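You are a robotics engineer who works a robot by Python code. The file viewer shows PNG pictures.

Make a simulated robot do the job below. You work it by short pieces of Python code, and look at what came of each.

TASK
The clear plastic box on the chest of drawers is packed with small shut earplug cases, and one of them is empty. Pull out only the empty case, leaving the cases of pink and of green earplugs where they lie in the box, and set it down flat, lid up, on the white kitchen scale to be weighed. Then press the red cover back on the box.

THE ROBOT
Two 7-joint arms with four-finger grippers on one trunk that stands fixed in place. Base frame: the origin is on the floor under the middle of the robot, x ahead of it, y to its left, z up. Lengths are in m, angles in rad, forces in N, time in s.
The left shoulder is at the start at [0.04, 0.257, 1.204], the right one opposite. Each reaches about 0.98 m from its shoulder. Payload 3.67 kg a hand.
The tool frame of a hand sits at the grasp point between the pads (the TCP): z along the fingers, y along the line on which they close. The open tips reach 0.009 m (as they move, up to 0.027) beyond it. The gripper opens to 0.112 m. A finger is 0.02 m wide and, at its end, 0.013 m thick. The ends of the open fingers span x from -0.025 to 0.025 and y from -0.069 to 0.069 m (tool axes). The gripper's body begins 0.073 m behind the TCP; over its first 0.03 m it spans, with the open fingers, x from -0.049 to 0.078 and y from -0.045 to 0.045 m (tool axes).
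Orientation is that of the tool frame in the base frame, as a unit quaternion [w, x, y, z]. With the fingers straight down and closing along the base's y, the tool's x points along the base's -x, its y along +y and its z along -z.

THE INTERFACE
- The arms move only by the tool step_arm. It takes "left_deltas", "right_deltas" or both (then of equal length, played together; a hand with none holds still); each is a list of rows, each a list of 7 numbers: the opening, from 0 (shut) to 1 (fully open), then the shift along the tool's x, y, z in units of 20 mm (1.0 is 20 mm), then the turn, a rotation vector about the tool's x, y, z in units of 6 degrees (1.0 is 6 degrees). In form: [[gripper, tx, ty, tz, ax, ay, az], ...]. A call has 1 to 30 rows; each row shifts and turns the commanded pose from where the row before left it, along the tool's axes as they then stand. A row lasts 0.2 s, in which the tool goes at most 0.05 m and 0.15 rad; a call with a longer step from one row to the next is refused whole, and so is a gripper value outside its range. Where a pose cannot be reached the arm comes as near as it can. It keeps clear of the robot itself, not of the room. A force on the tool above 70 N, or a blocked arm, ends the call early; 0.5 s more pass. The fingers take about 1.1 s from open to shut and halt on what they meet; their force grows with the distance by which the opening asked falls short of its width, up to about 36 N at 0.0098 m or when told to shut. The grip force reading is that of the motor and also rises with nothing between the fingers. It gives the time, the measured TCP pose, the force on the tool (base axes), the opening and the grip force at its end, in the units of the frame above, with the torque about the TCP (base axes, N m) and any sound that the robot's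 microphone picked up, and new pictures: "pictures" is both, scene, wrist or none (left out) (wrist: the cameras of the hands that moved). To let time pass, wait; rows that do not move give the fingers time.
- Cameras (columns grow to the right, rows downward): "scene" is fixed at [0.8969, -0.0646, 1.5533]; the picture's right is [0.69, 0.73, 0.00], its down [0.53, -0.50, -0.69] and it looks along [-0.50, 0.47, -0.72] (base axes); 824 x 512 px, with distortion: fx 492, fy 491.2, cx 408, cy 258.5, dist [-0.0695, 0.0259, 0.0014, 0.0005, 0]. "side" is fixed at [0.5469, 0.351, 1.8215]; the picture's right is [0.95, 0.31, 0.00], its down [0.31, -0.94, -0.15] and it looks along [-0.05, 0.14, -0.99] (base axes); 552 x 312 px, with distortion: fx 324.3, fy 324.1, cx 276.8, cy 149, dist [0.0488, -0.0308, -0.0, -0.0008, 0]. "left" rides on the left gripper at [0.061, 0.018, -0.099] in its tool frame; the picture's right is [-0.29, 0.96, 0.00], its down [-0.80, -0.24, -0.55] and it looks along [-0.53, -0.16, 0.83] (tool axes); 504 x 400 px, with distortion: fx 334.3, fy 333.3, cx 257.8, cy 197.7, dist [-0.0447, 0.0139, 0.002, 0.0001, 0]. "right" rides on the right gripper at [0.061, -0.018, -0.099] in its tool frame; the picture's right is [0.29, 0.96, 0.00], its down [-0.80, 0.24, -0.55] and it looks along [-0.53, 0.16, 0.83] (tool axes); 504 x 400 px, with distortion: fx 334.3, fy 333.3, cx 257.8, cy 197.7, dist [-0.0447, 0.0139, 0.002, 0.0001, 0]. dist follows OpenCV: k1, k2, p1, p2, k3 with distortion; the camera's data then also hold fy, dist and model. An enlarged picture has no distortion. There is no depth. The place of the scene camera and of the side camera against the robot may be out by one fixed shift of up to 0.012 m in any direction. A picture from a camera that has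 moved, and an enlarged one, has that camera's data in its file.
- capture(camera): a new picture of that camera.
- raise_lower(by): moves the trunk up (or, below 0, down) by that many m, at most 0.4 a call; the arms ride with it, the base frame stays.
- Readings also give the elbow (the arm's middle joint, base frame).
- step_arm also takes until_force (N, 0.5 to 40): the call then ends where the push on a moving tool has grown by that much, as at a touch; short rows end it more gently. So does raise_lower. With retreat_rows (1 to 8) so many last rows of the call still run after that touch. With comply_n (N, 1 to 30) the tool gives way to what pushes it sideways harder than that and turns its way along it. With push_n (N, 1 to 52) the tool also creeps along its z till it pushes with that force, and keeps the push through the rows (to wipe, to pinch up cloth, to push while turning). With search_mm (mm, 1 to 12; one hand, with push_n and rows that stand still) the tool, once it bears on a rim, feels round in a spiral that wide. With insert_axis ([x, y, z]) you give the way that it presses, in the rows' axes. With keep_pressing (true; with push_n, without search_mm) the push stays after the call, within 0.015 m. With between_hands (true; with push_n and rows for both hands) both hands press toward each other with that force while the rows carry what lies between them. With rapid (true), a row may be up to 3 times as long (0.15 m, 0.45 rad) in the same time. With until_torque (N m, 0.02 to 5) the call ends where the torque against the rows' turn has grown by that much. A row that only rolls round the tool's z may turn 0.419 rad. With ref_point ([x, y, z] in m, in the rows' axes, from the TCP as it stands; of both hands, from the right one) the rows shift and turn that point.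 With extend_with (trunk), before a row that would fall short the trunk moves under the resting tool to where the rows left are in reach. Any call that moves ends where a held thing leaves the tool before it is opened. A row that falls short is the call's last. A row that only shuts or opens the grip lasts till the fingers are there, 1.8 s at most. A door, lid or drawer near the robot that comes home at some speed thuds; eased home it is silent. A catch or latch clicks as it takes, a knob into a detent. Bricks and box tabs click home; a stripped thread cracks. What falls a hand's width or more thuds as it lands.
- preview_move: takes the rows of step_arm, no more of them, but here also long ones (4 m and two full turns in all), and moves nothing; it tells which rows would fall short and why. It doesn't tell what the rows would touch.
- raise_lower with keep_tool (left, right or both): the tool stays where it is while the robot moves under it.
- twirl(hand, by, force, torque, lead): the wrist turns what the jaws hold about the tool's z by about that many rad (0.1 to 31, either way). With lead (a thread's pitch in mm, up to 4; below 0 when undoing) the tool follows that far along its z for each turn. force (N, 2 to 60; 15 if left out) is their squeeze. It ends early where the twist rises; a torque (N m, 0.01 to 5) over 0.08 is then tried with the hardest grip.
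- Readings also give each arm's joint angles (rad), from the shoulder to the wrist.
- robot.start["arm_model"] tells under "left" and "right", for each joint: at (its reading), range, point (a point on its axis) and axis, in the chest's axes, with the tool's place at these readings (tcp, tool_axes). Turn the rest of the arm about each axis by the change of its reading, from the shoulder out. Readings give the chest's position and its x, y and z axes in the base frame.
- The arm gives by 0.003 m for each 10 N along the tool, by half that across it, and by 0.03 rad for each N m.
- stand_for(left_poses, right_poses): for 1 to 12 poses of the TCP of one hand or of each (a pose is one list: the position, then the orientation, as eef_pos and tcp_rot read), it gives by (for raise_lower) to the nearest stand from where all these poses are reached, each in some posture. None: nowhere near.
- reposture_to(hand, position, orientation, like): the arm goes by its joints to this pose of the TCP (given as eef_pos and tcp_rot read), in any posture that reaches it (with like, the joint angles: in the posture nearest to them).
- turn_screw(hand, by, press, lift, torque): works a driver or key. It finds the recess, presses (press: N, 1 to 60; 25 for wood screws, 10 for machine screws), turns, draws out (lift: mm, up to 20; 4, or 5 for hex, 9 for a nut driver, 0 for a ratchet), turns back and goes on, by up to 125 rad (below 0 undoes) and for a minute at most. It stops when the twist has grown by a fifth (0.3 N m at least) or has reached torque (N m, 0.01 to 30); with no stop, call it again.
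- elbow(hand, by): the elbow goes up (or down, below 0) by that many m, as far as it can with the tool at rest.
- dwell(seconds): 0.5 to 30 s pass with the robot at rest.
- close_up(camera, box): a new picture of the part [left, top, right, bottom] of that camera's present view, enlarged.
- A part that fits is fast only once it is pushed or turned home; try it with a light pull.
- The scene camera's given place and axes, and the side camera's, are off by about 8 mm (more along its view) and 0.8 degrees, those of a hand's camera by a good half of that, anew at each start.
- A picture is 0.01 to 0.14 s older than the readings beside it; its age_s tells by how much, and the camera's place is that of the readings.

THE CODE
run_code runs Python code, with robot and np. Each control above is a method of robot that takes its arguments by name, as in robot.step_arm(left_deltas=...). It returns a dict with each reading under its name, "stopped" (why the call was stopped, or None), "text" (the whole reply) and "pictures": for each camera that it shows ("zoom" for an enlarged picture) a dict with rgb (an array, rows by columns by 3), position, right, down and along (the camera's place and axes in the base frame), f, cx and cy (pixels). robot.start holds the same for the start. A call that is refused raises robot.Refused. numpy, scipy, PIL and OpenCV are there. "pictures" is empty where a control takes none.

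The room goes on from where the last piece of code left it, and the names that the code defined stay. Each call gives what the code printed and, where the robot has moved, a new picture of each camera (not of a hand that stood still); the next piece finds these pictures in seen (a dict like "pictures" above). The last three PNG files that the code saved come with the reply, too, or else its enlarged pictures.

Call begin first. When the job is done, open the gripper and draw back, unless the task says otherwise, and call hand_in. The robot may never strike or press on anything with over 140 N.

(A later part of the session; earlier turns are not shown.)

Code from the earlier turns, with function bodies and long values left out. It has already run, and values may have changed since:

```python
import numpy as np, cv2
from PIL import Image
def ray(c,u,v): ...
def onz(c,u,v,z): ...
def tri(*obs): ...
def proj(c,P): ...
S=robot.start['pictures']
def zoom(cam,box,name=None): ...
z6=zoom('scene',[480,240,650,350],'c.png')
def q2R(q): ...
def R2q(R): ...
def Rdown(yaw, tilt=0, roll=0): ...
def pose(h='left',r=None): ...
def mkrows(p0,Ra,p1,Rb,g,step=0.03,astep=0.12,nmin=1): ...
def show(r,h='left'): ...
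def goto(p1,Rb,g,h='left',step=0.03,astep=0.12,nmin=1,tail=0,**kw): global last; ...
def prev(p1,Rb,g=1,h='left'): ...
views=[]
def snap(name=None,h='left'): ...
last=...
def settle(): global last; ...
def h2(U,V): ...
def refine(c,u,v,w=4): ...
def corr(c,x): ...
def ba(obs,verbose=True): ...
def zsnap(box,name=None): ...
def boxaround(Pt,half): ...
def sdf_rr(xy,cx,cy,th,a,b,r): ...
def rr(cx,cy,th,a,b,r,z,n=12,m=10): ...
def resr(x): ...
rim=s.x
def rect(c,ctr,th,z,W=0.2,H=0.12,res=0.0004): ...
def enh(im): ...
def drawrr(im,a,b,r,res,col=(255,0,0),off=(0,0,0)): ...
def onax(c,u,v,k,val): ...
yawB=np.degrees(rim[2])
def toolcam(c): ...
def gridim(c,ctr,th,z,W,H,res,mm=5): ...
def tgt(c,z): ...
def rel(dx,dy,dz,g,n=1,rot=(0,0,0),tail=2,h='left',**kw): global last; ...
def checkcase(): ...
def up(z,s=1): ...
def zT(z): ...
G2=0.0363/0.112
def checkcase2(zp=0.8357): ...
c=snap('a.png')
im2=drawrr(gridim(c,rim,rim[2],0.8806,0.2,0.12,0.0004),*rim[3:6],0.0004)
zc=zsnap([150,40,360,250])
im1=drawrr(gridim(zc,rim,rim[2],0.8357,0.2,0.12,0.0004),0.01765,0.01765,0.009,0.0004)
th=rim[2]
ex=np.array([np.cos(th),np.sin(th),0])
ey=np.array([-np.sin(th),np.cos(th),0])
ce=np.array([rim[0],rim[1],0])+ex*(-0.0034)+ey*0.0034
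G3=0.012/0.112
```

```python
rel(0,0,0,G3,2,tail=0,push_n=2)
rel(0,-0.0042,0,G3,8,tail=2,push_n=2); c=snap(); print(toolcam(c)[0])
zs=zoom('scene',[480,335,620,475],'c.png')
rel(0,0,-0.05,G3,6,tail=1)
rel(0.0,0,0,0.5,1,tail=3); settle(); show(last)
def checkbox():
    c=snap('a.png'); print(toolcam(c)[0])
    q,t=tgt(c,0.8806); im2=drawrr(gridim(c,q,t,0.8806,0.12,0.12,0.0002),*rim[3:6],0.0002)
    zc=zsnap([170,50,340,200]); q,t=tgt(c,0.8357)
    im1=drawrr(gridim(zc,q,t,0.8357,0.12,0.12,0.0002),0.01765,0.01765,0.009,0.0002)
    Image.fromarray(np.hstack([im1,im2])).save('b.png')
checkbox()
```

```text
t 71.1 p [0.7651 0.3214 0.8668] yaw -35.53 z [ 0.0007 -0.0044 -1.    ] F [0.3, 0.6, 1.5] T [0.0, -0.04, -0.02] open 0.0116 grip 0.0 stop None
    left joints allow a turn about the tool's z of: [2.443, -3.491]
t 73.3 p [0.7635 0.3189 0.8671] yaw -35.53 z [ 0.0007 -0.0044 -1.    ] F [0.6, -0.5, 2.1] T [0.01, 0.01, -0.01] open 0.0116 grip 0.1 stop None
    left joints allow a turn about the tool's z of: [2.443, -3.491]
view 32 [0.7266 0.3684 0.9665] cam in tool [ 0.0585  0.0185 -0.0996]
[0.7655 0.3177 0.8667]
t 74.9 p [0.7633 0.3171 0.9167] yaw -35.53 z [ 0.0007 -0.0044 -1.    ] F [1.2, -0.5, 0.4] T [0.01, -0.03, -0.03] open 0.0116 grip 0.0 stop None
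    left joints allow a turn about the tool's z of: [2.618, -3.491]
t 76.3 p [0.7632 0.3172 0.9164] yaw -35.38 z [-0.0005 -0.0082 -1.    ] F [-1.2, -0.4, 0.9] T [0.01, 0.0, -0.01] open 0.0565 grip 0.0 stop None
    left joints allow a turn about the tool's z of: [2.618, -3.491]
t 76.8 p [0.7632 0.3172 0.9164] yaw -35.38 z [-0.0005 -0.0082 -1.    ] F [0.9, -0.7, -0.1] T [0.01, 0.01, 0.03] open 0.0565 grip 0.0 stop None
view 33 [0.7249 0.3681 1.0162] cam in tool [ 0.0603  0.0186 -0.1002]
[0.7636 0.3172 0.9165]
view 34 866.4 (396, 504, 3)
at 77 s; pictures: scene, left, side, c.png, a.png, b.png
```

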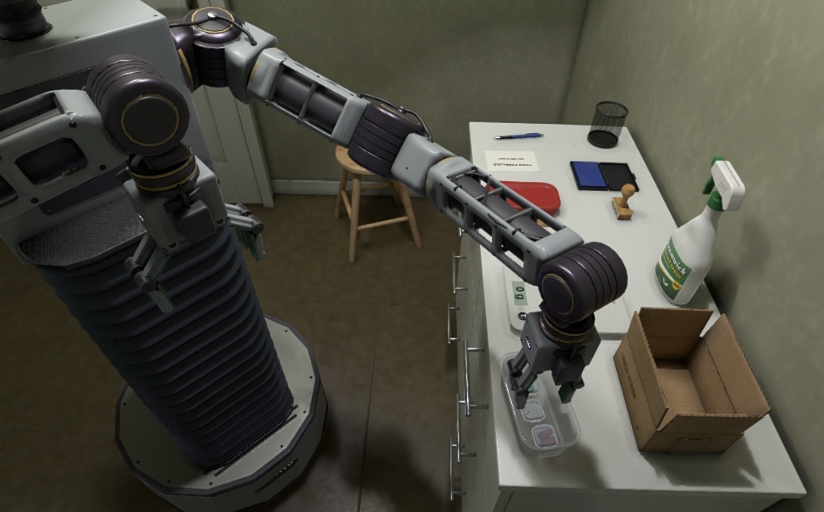

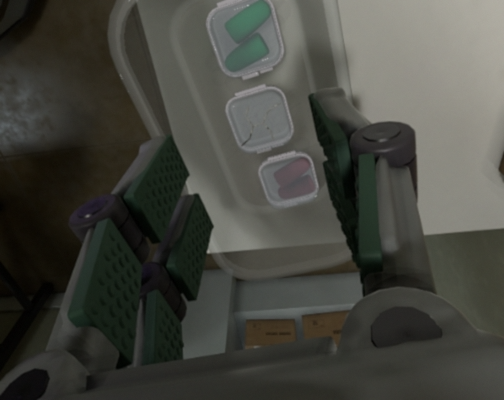

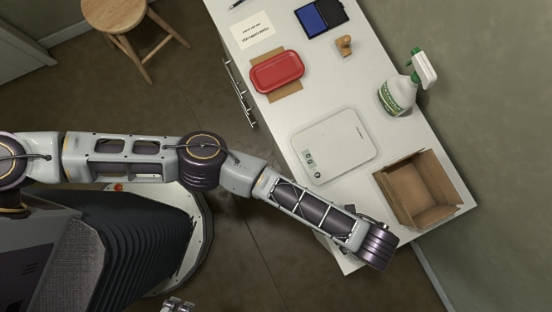

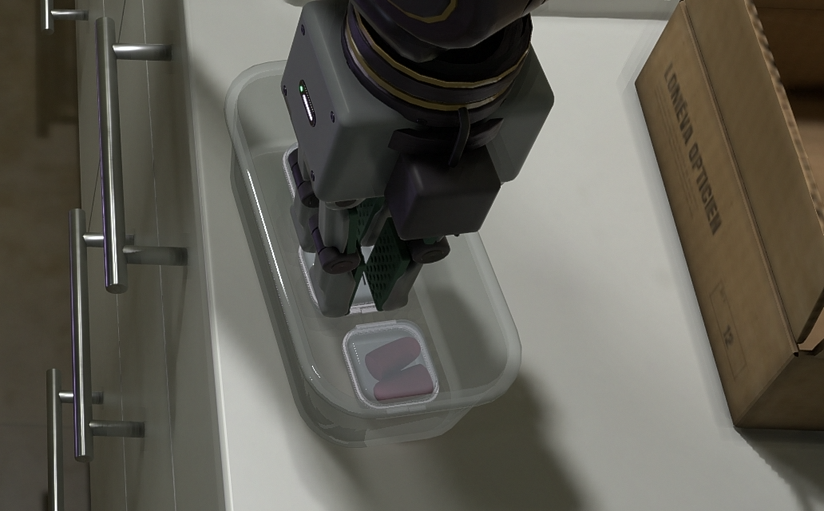

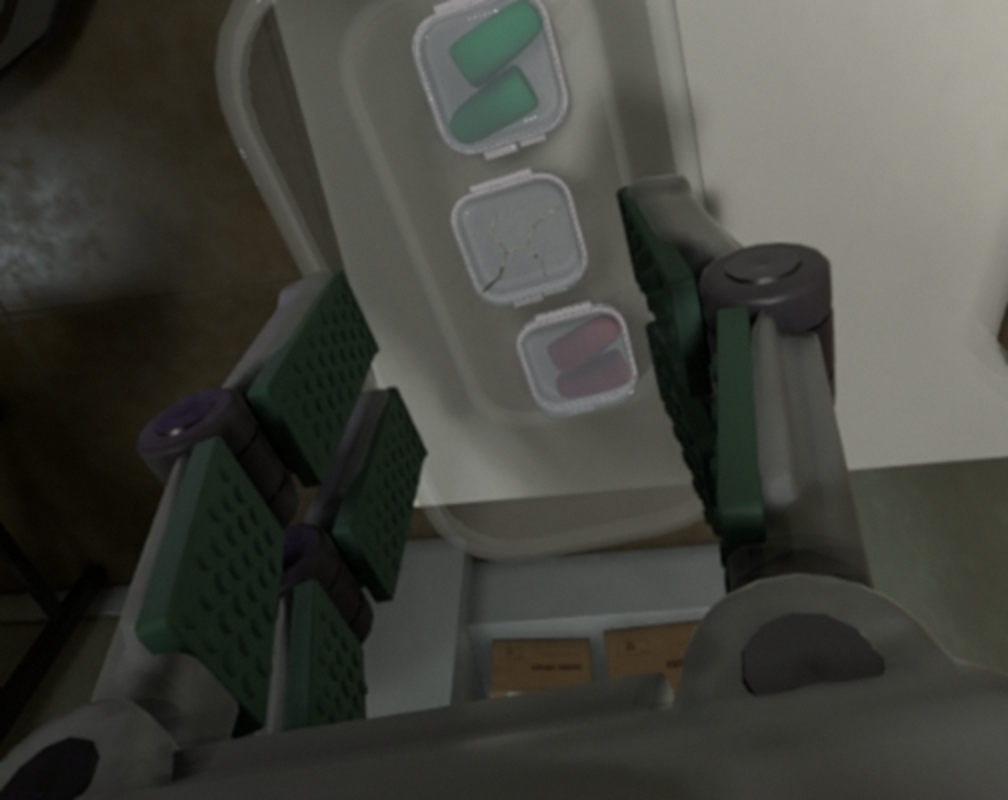

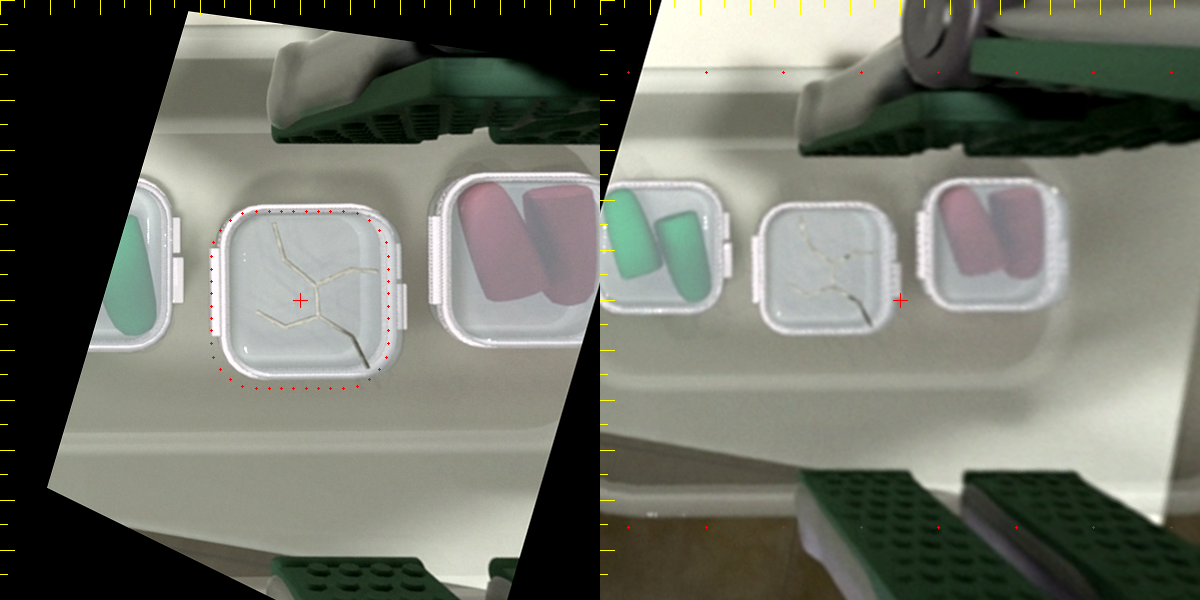

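```python
G2=0.0363/0.112
print(toolcam(views[-2])[1][:,2])
rel(-0.0012,0.0014,0,G2,2,rot=(-0.15,0,0),tail=3)
rel(0,0,0.042,G2,7,tail=2); settle(); show(last)
checkbox(); print(toolcam(views[-2])[1][:,2])
```

```text
[-0.0026 -0.006  -1.    ]
t 77.9 p [0.7652 0.3183 0.9173] yaw -35.38 z [ 0.0025  0.0013 -1.    ] F [0.7, 0.7, -0.8] T [-0.02, -0.01, -0.01] open 0.0363 grip 0.1 stop None
    left joints allow a turn about the tool's z of: [2.618, -3.491]
t 79.8 p [0.7658 0.319  0.8745] yaw -35.38 z [ 0.0025  0.0013 -1.    ] F [-0.5, 0.2, -0.5] T [-0.01, -0.01, 0.01] open 0.0363 grip 0.1 stop None
    left joints allow a turn about the tool's z of: [2.443, -3.491]
t 80.3 p [0.7657 0.3192 0.8745] yaw -35.38 z [ 0.0025  0.0013 -1.    ] F [0.0, 0.0, 0.3] T [-0.05, -0.01, -0.01] open 0.0363 grip 0.2 stop None
view 35 [0.7287 0.369  0.9745] cam in tool [ 0.0589  0.0194 -0.1   ]
[0.7678 0.3186 0.8746]
view 36 866.4 (396, 504, 3)
[ 0.0019  0.0004 -1.    ]
at 80 s; pictures: scene, left, side, a.png, b.png
```

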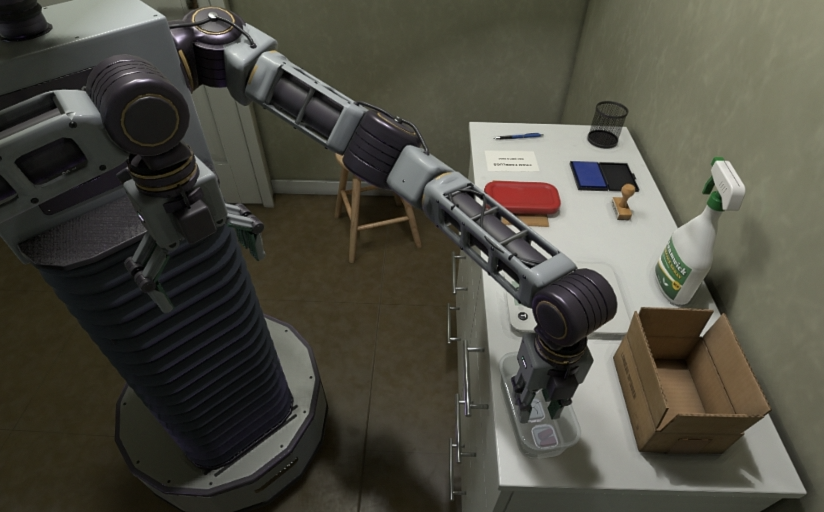

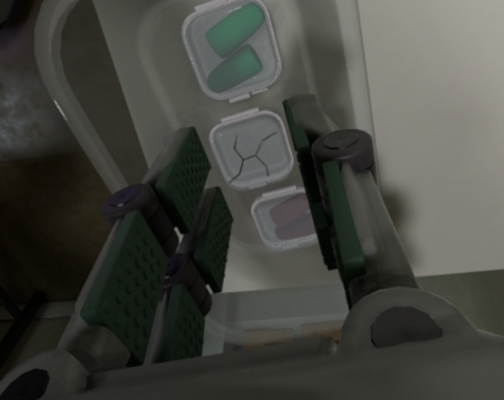

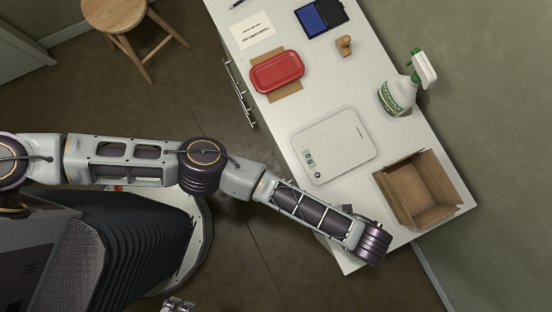

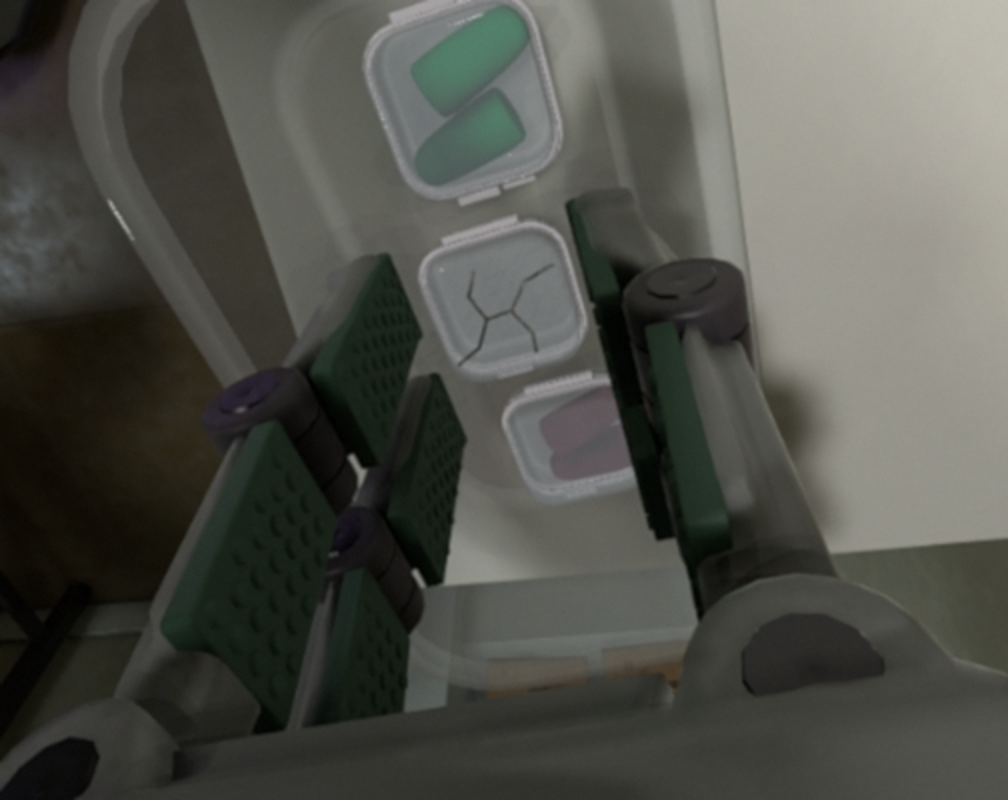

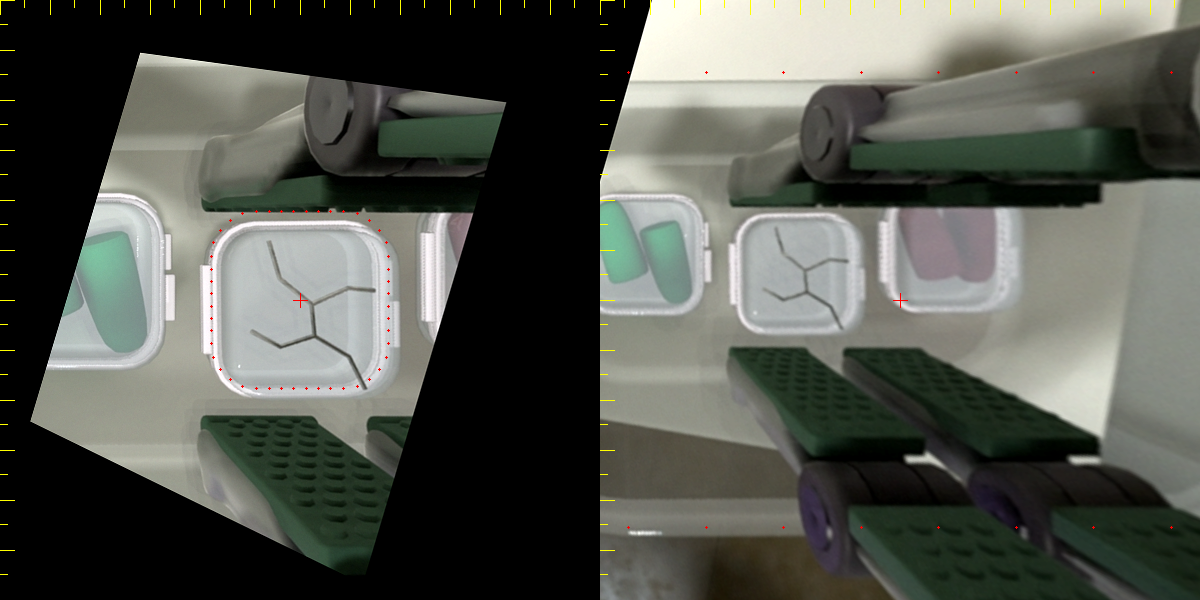

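```python
rel(0,-0.0008,0.005,G2,3,tail=2); settle(); show(last)
checkbox(); print(toolcam(views[-2])[1][:,2])
```

```text
t 81.4 p [0.7656 0.3183 0.8679] yaw -35.38 z [ 0.0025  0.0013 -1.    ] F [1.1, -0.1, -0.2] T [-0.01, 0.0, -0.01] open 0.0363 grip 0.1 stop None
    left joints allow a turn about the tool's z of: [2.443, -3.491]
t 81.9 p [0.7657 0.3183 0.8681] yaw -35.38 z [ 0.0025  0.0013 -1.    ] F [-0.2, -1.2, 0.7] T [0.0, -0.01, -0.01] open 0.0363 grip 0.0 stop None
view 37 [0.7272 0.3687 0.9687] cam in tool [ 0.0604  0.019  -0.1006]
[0.7665 0.3185 0.8688]
view 38 866.4 (396, 504, 3)
[ 0.0034  0.0015 -1.    ]
at 82 s; pictures: scene, left, side, a.png, b.png
```

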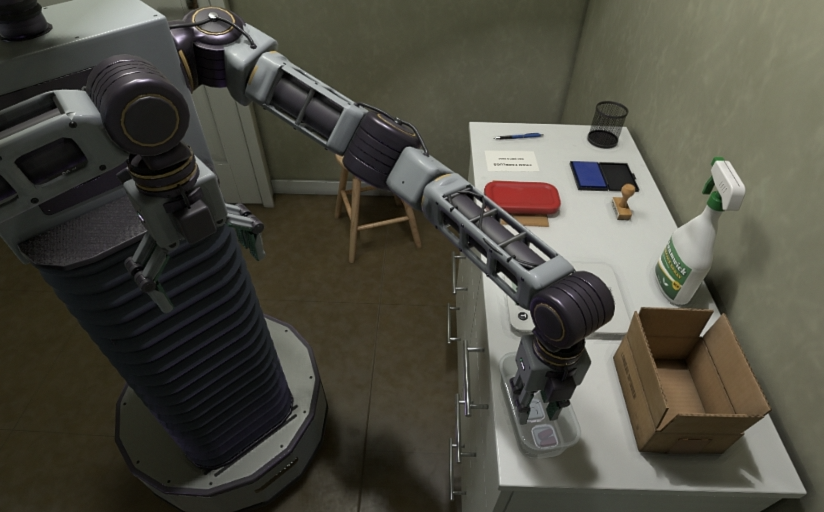

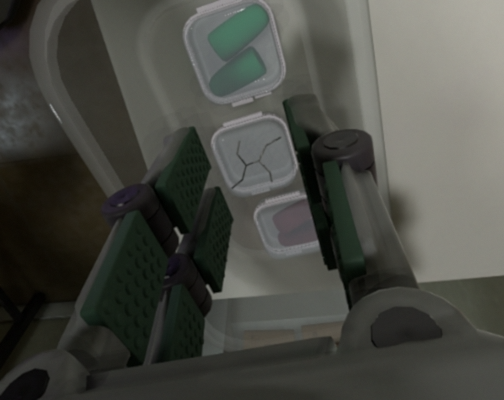

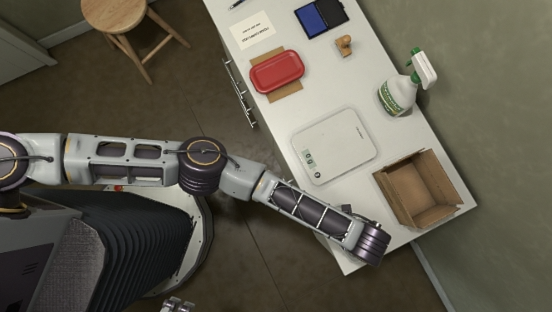

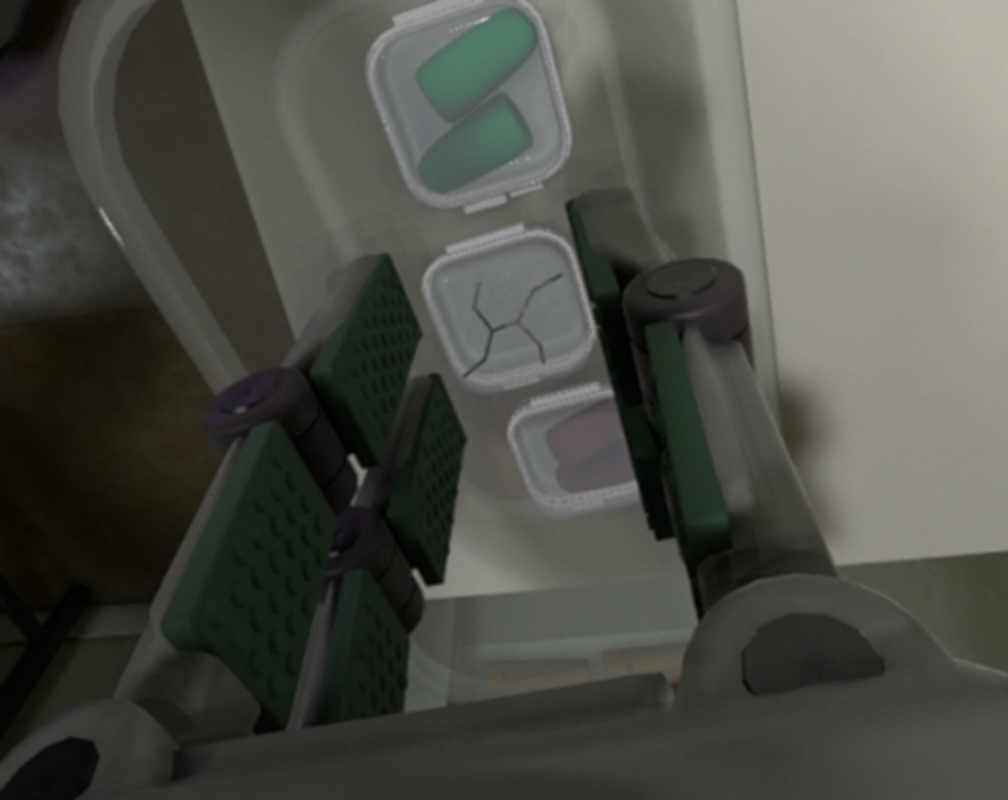

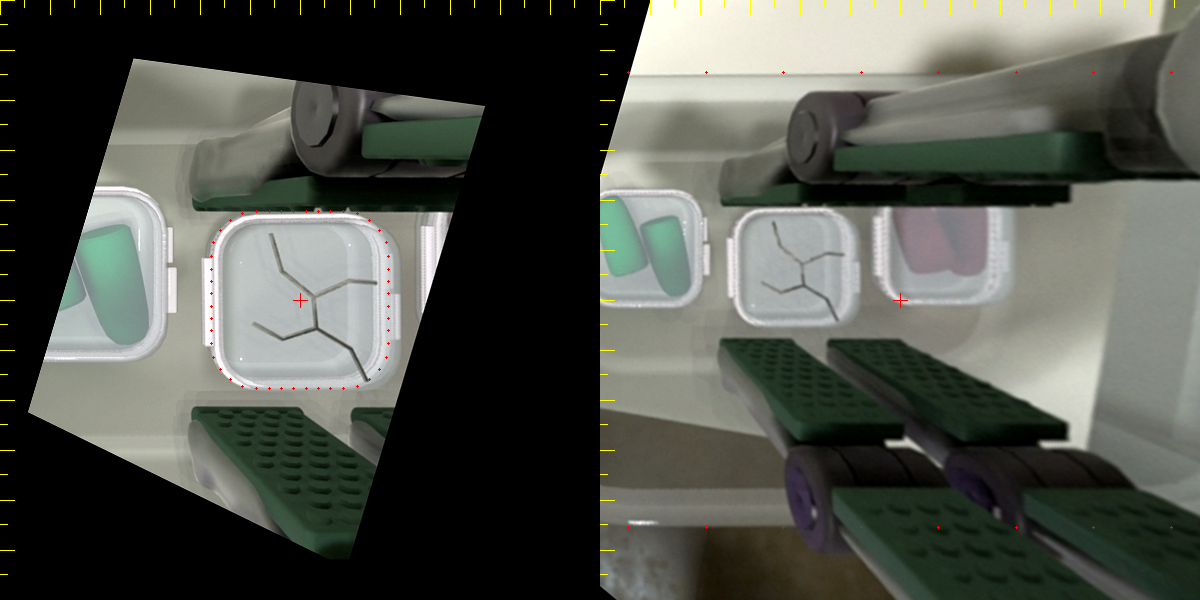

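```python
def fmean(h='left'):
    global last
    last=robot.dwell(seconds=0.8); return np.array(last[h+'_wrist_force'])
f0=fmean(); print(f0)
for i in range(6):
    rows=[[G2,0,0,0.05,0,0,0]]*2
    last=robot.step_arm(left_deltas=rows); f=fmean()
    print(i,pose()[0],f,last['left_opening'],last['left_grip_force'])
    if f[2]>1.8: break
checkbox()
zs=zoom('scene',[495,365,595,427],'c.png')
```

```text
[-0.9  0.3 -1. ]
0 [0.7657 0.319  0.8677] [ 0.1  0.9 -0.1] 0.0363 0.2
1 [0.7658 0.3179 0.8655] [-0.2  0.7 -0.9] 0.0363 0.1
2 [0.765  0.3184 0.8645] [ 0.1  0.  -0.2] 0.0363 0.1
3 [0.7657 0.318  0.8619] [ 0.5  0.  -0.5] 0.0363 0.1
4 [0.7649 0.3177 0.8582] [ 0.1 -0.6  0.6] 0.0363 0.0
5 [0.7657 0.3184 0.8559] [-0.1  0.1 -0.1] 0.0363 0.1
view 39 [0.728  0.3685 0.9565] cam in tool [ 0.0596  0.0193 -0.1006]
[0.7671 0.3182 0.8566]
view 40 866.4 (396, 504, 3)
at 92 s; pictures: scene, left, side, a.png, b.png, c.png
```

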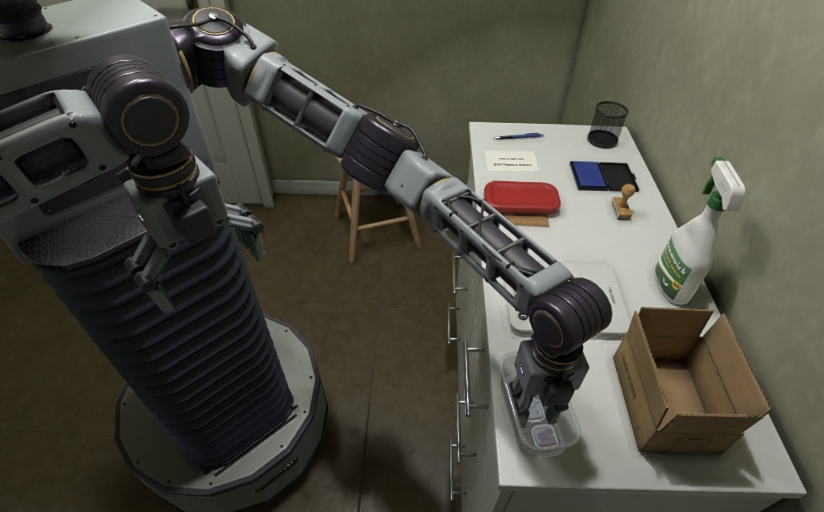

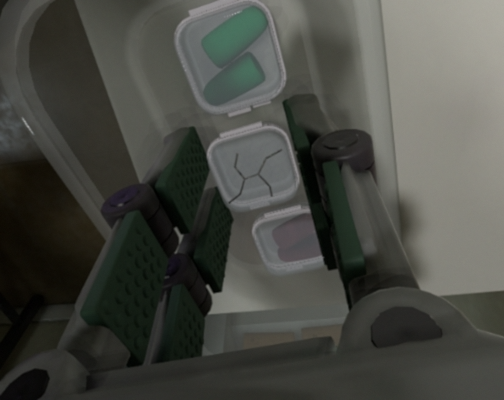

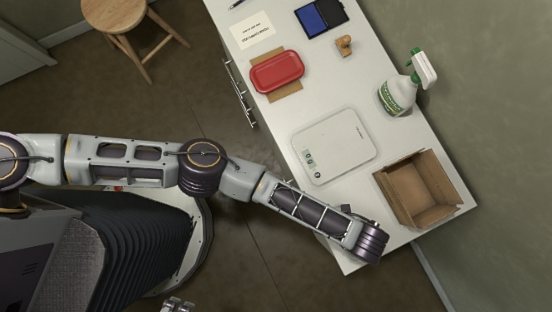

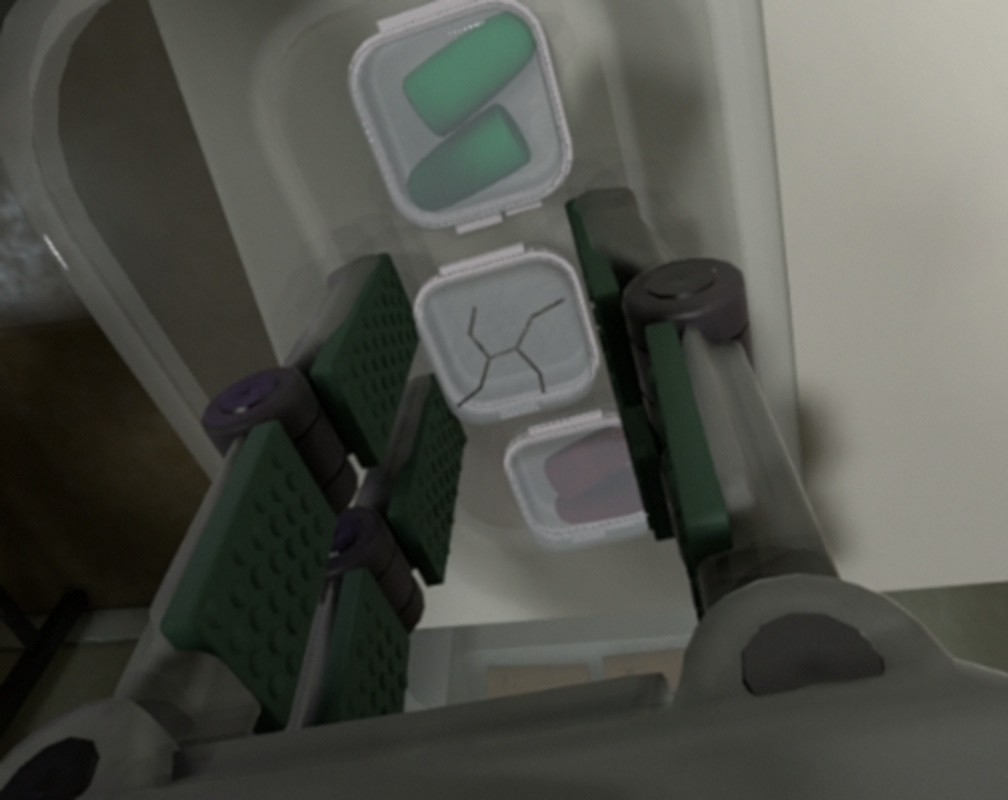

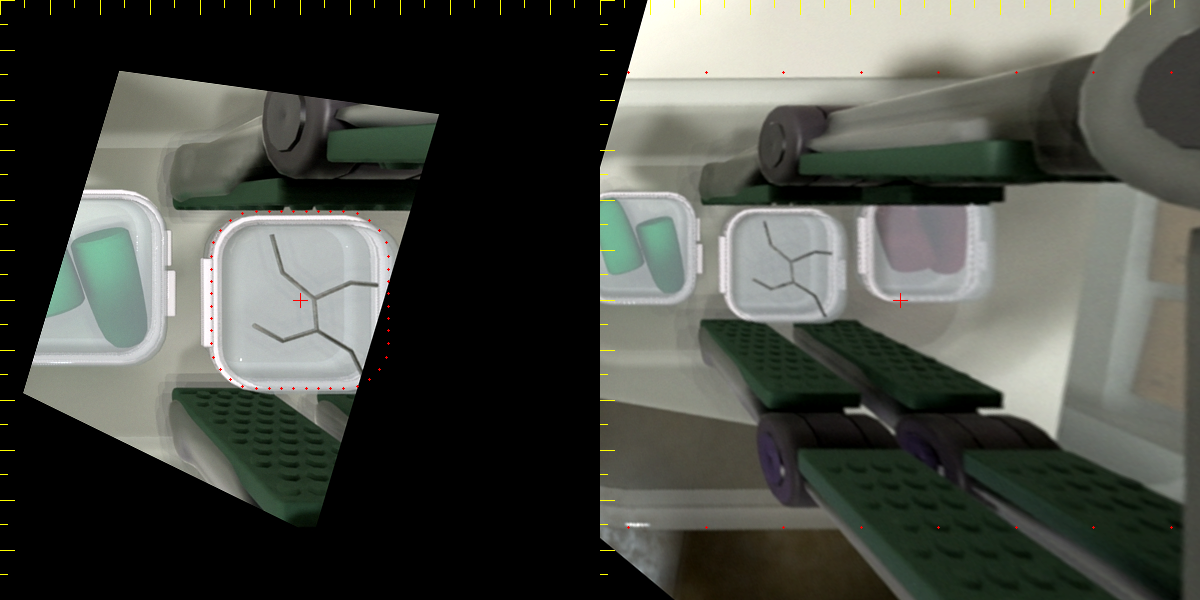

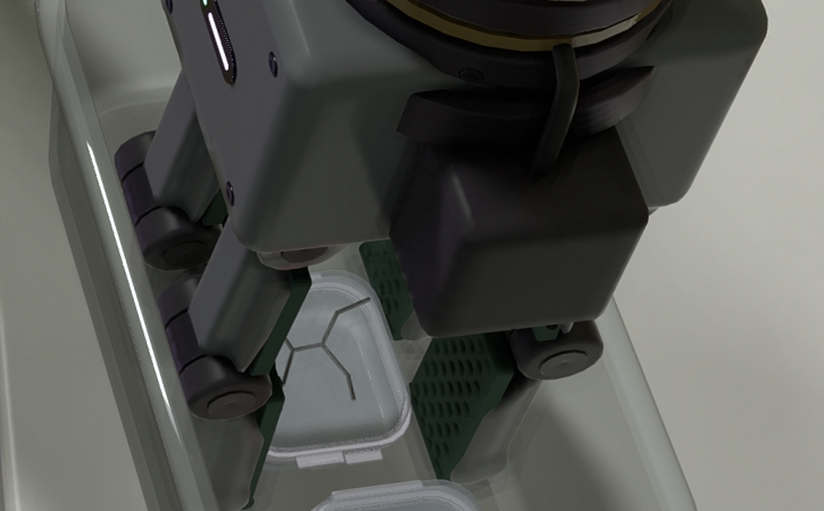

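```python
G4=0.0315/0.112
rel(0,0,0,G4,1,tail=3)
zgrip=toolcam(snap())[0][2]; print(zgrip)
rel(0,0,-0.008,G4,6,tail=2); print(fmean())
snap('a.png'); zs=zoom('scene',[480,335,620,475],'c.png')
```

```text
t 92.7 p [0.7658 0.3185 0.8558] yaw -35.38 z [ 0.  0. -1.] F [0.3, 0.0, 0.4] T [0.04, 0.03, 0.02] open 0.0351 grip 13.4 stop None
    left joints allow a turn about the tool's z of: [2.443, -3.491]
view 41 [0.7283 0.3687 0.9564] cam in tool [ 0.0596  0.0192 -0.1006]
0.8564331489833016
t 94.4 p [0.7647 0.319  0.8643] yaw -35.38 z [ 0.  0. -1.] F [0.5, 0.2, 0.0] T [0.01, 0.01, 0.0] open 0.0351 grip 13.1 stop None
    left joints allow a turn about the tool's z of: [2.443, -3.491]
[-0.4  0.6  0. ]
view 42 [0.7279 0.3699 0.9648] cam in tool [ 0.0595  0.02   -0.1006]
at 95 s; pictures: scene, left, side, a.png, c.png
```

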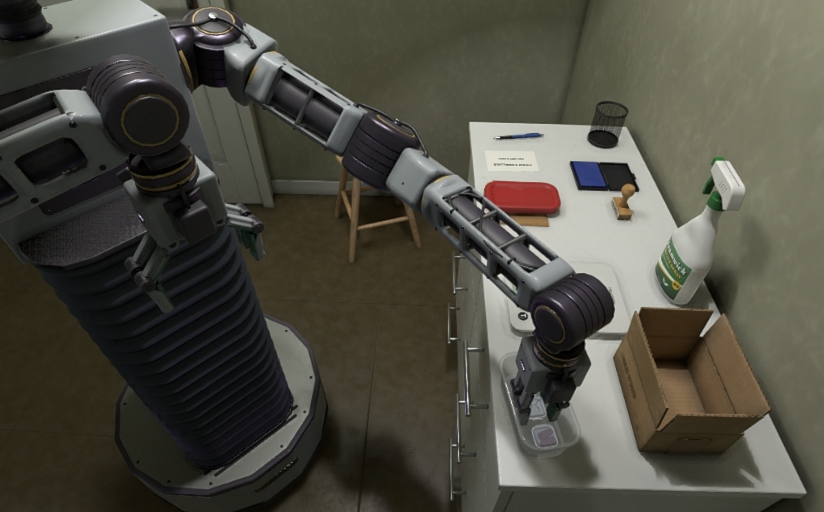

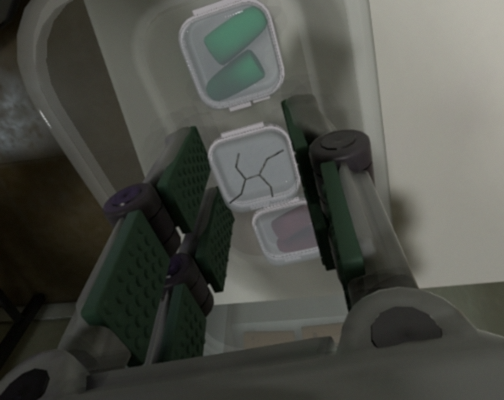

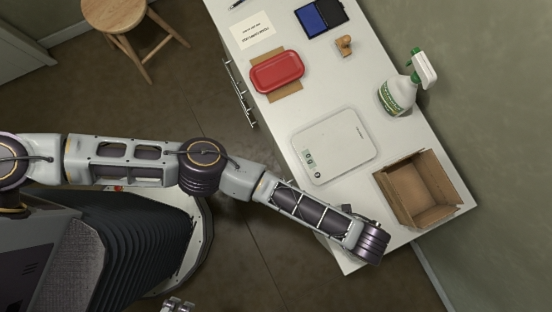

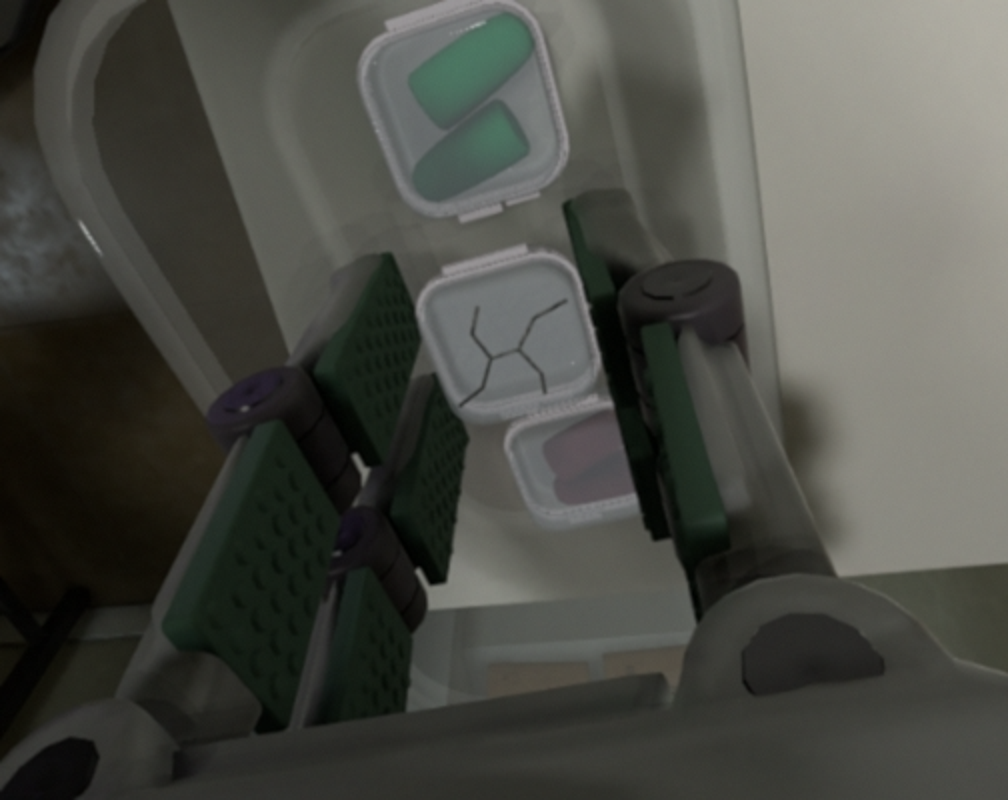

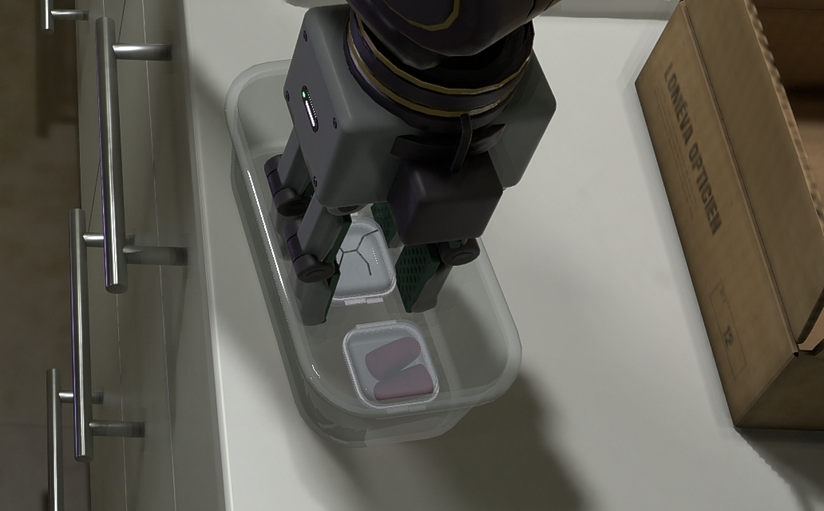

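```python
rel(0,0,-0.03,G4,8,tail=0)
rel(0,0,-0.055,G4,5,tail=1)
cs=[onz(z6,u,v,0.839) for u,v in [(120,98),(622,112),(722,433),(160,413)]]; print(np.array(cs), np.mean(cs,0))
cs2=[onz(S['side'],u,v,0.839) for u,v in [(288,138),(353,106),(381,156),(317,187)]]; print(np.array(cs2), np.mean(cs2,0))
sc=np.mean(cs,0)+np.array([-0.003,-0.002,0])
prev([sc[0],sc[1],0.94],Rdown(yawB),G4)
goto([sc[0],sc[1],0.94],Rdown(yawB),G4,step=0.02,tail=2); settle(); c=snap('a.png')
Image.fromarray(gridim(c,sc,np.radians(43),0.839,0.3,0.24,0.0004,10)).save('b.png')
```

```text
t 97.2 p [0.7649 0.3176 0.8963] yaw -35.38 z [ 0.  0. -1.] F [-0.4, 0.4, 0.9] T [0.0, -0.01, 0.02] open 0.0351 grip 13.8 stop None
    left joints allow a turn about the tool's z of: [2.618, -3.491]
t 98.6 p [0.7639 0.3178 0.9512] yaw -35.38 z [ 0.  0. -1.] F [0.2, 0.0, 0.4] T [-0.06, -0.01, -0.01] open 0.0351 grip 13.6 stop None
    left joints allow a turn about the tool's z of: [2.618, -3.491]
[[0.5349 0.5366 0.839 ]
 [0.6901 0.6893 0.839 ]
 [0.8059 0.5664 0.839 ]
 [0.6523 0.4167 0.839 ]] [0.6708 0.5522 0.839 ]
[[0.5236 0.5325 0.839 ]
 [0.6847 0.692  0.839 ]
 [0.8093 0.5676 0.839 ]
 [0.6524 0.4171 0.839 ]] [0.6675 0.5523 0.839 ]
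every row is in reach
t 101.8 p [0.6676 0.5497 0.9389] yaw -35.38 z [ 0.  0. -1.] F [0.3, -0.5, 0.5] T [-0.01, 0.03, -0.02] open 0.0351 grip 13.1 stop None
    left joints allow a turn about the tool's z of: [2.269, -3.84]
view 43 [0.6305 0.6009 1.0391] cam in tool [ 0.0598  0.0202 -0.1001]
at 102 s; pictures: scene, left, side, a.png, b.png
```

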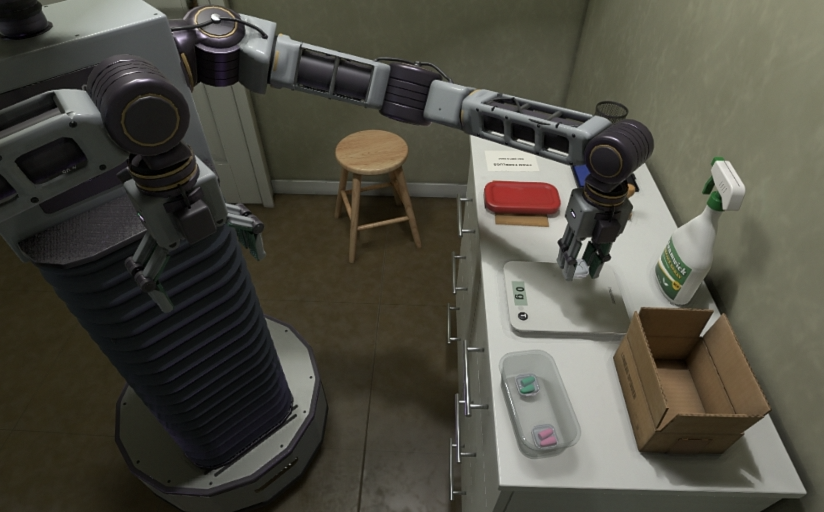

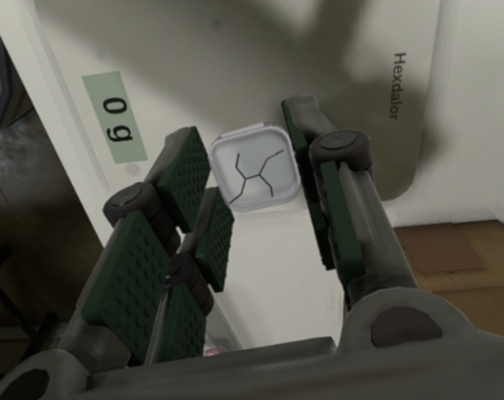

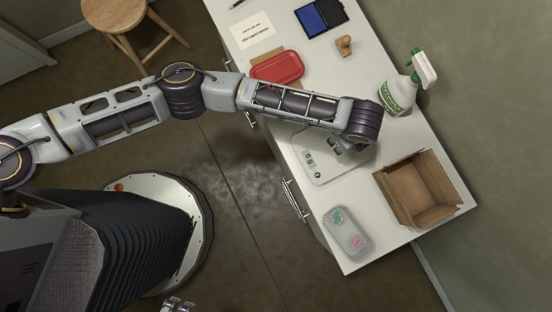

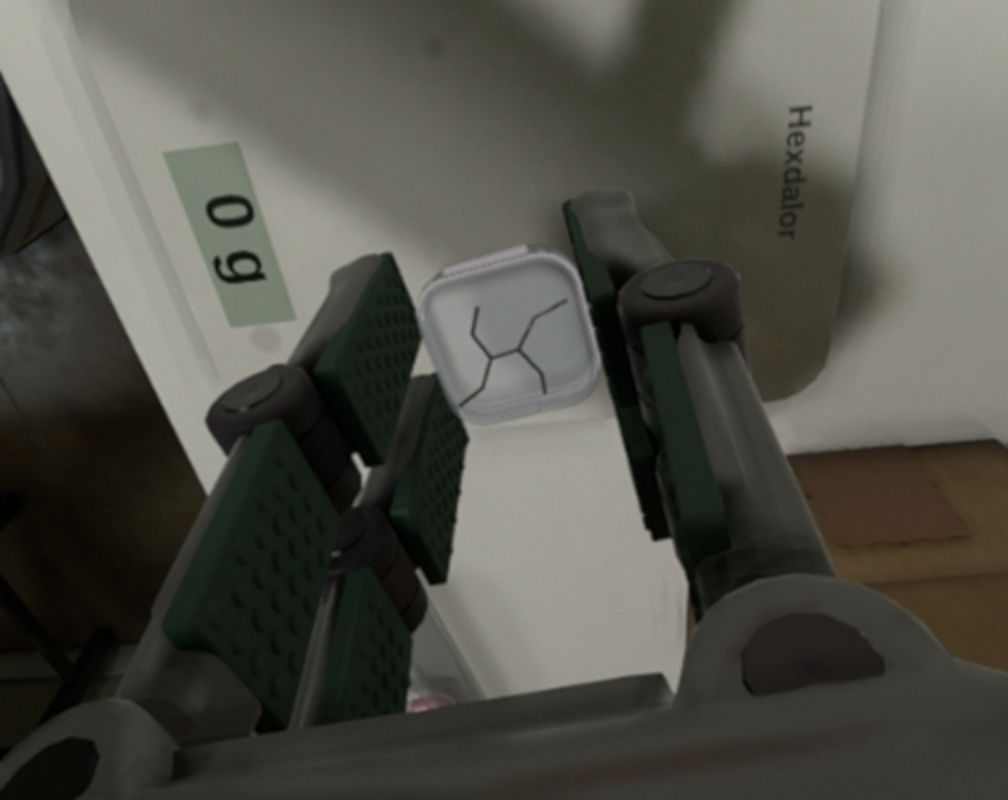

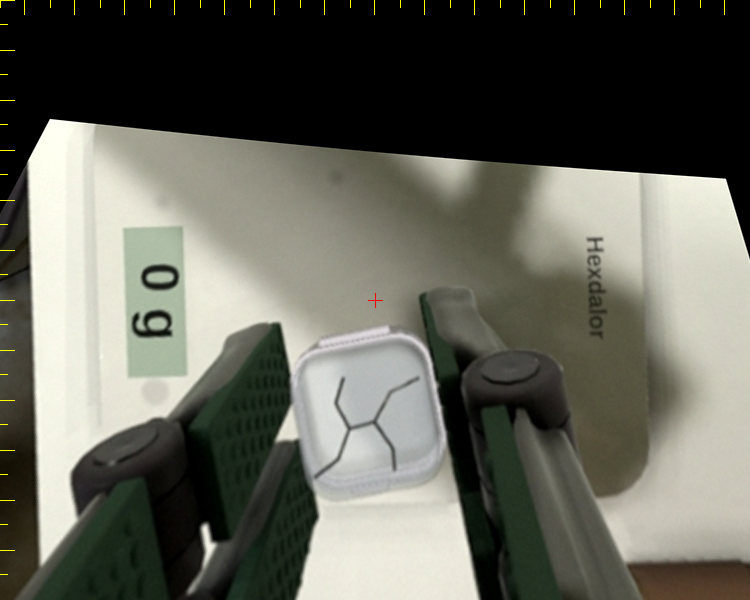

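```python
rel(0,0,0.057,G4,8,tail=2)
rel(0,0,0.018,G4,22,tail=0,until_force=2); print(fmean()); show(last)
snap('a.png'); zs=zoom('scene',[500,230,640,340],'c.png')
```

```text
t 105.2 p [0.6704 0.5506 0.8811] yaw -35.38 z [ 0.  0. -1.] F [-0.3, 0.1, 0.0] T [0.02, -0.01, 0.01] open 0.0351 grip 13.6 stop None
    left joints allow a turn about the tool's z of: [2.269, -3.84]
t 109.2 p [0.6694 0.5504 0.8719] yaw -35.38 z [ 0.  0. -1.] F [0.1, -0.8, 0.4] T [-0.02, 0.0, 0.04] open 0.0351 grip 13.4 stop stopped in row 17 (left hand): the force on the tool changed by as much as was asked; the commanded pose now lies on the row's line, as far along as the tool got
    left joints allow a turn about the tool's z of: [2.269, -3.84]
    stopped in row 17 (left hand): the force on the tool changed by as much as was asked; the commanded pose now lies on the row's line, as far along as the tool got
[0.1 0.2 0.5]
t 110.0 p [0.6678 0.5518 0.8702] yaw -35.38 z [ 0.  0. -1.] F [0.1, 0.2, 0.5] T [0.01, 0.02, 0.0] open 0.0351 grip 13.7 stop None
view 44 [0.6309 0.6029 0.9698] cam in tool [ 0.0597  0.0203 -0.0996]
at 110 s; pictures: scene, left, side, a.png, c.png
```

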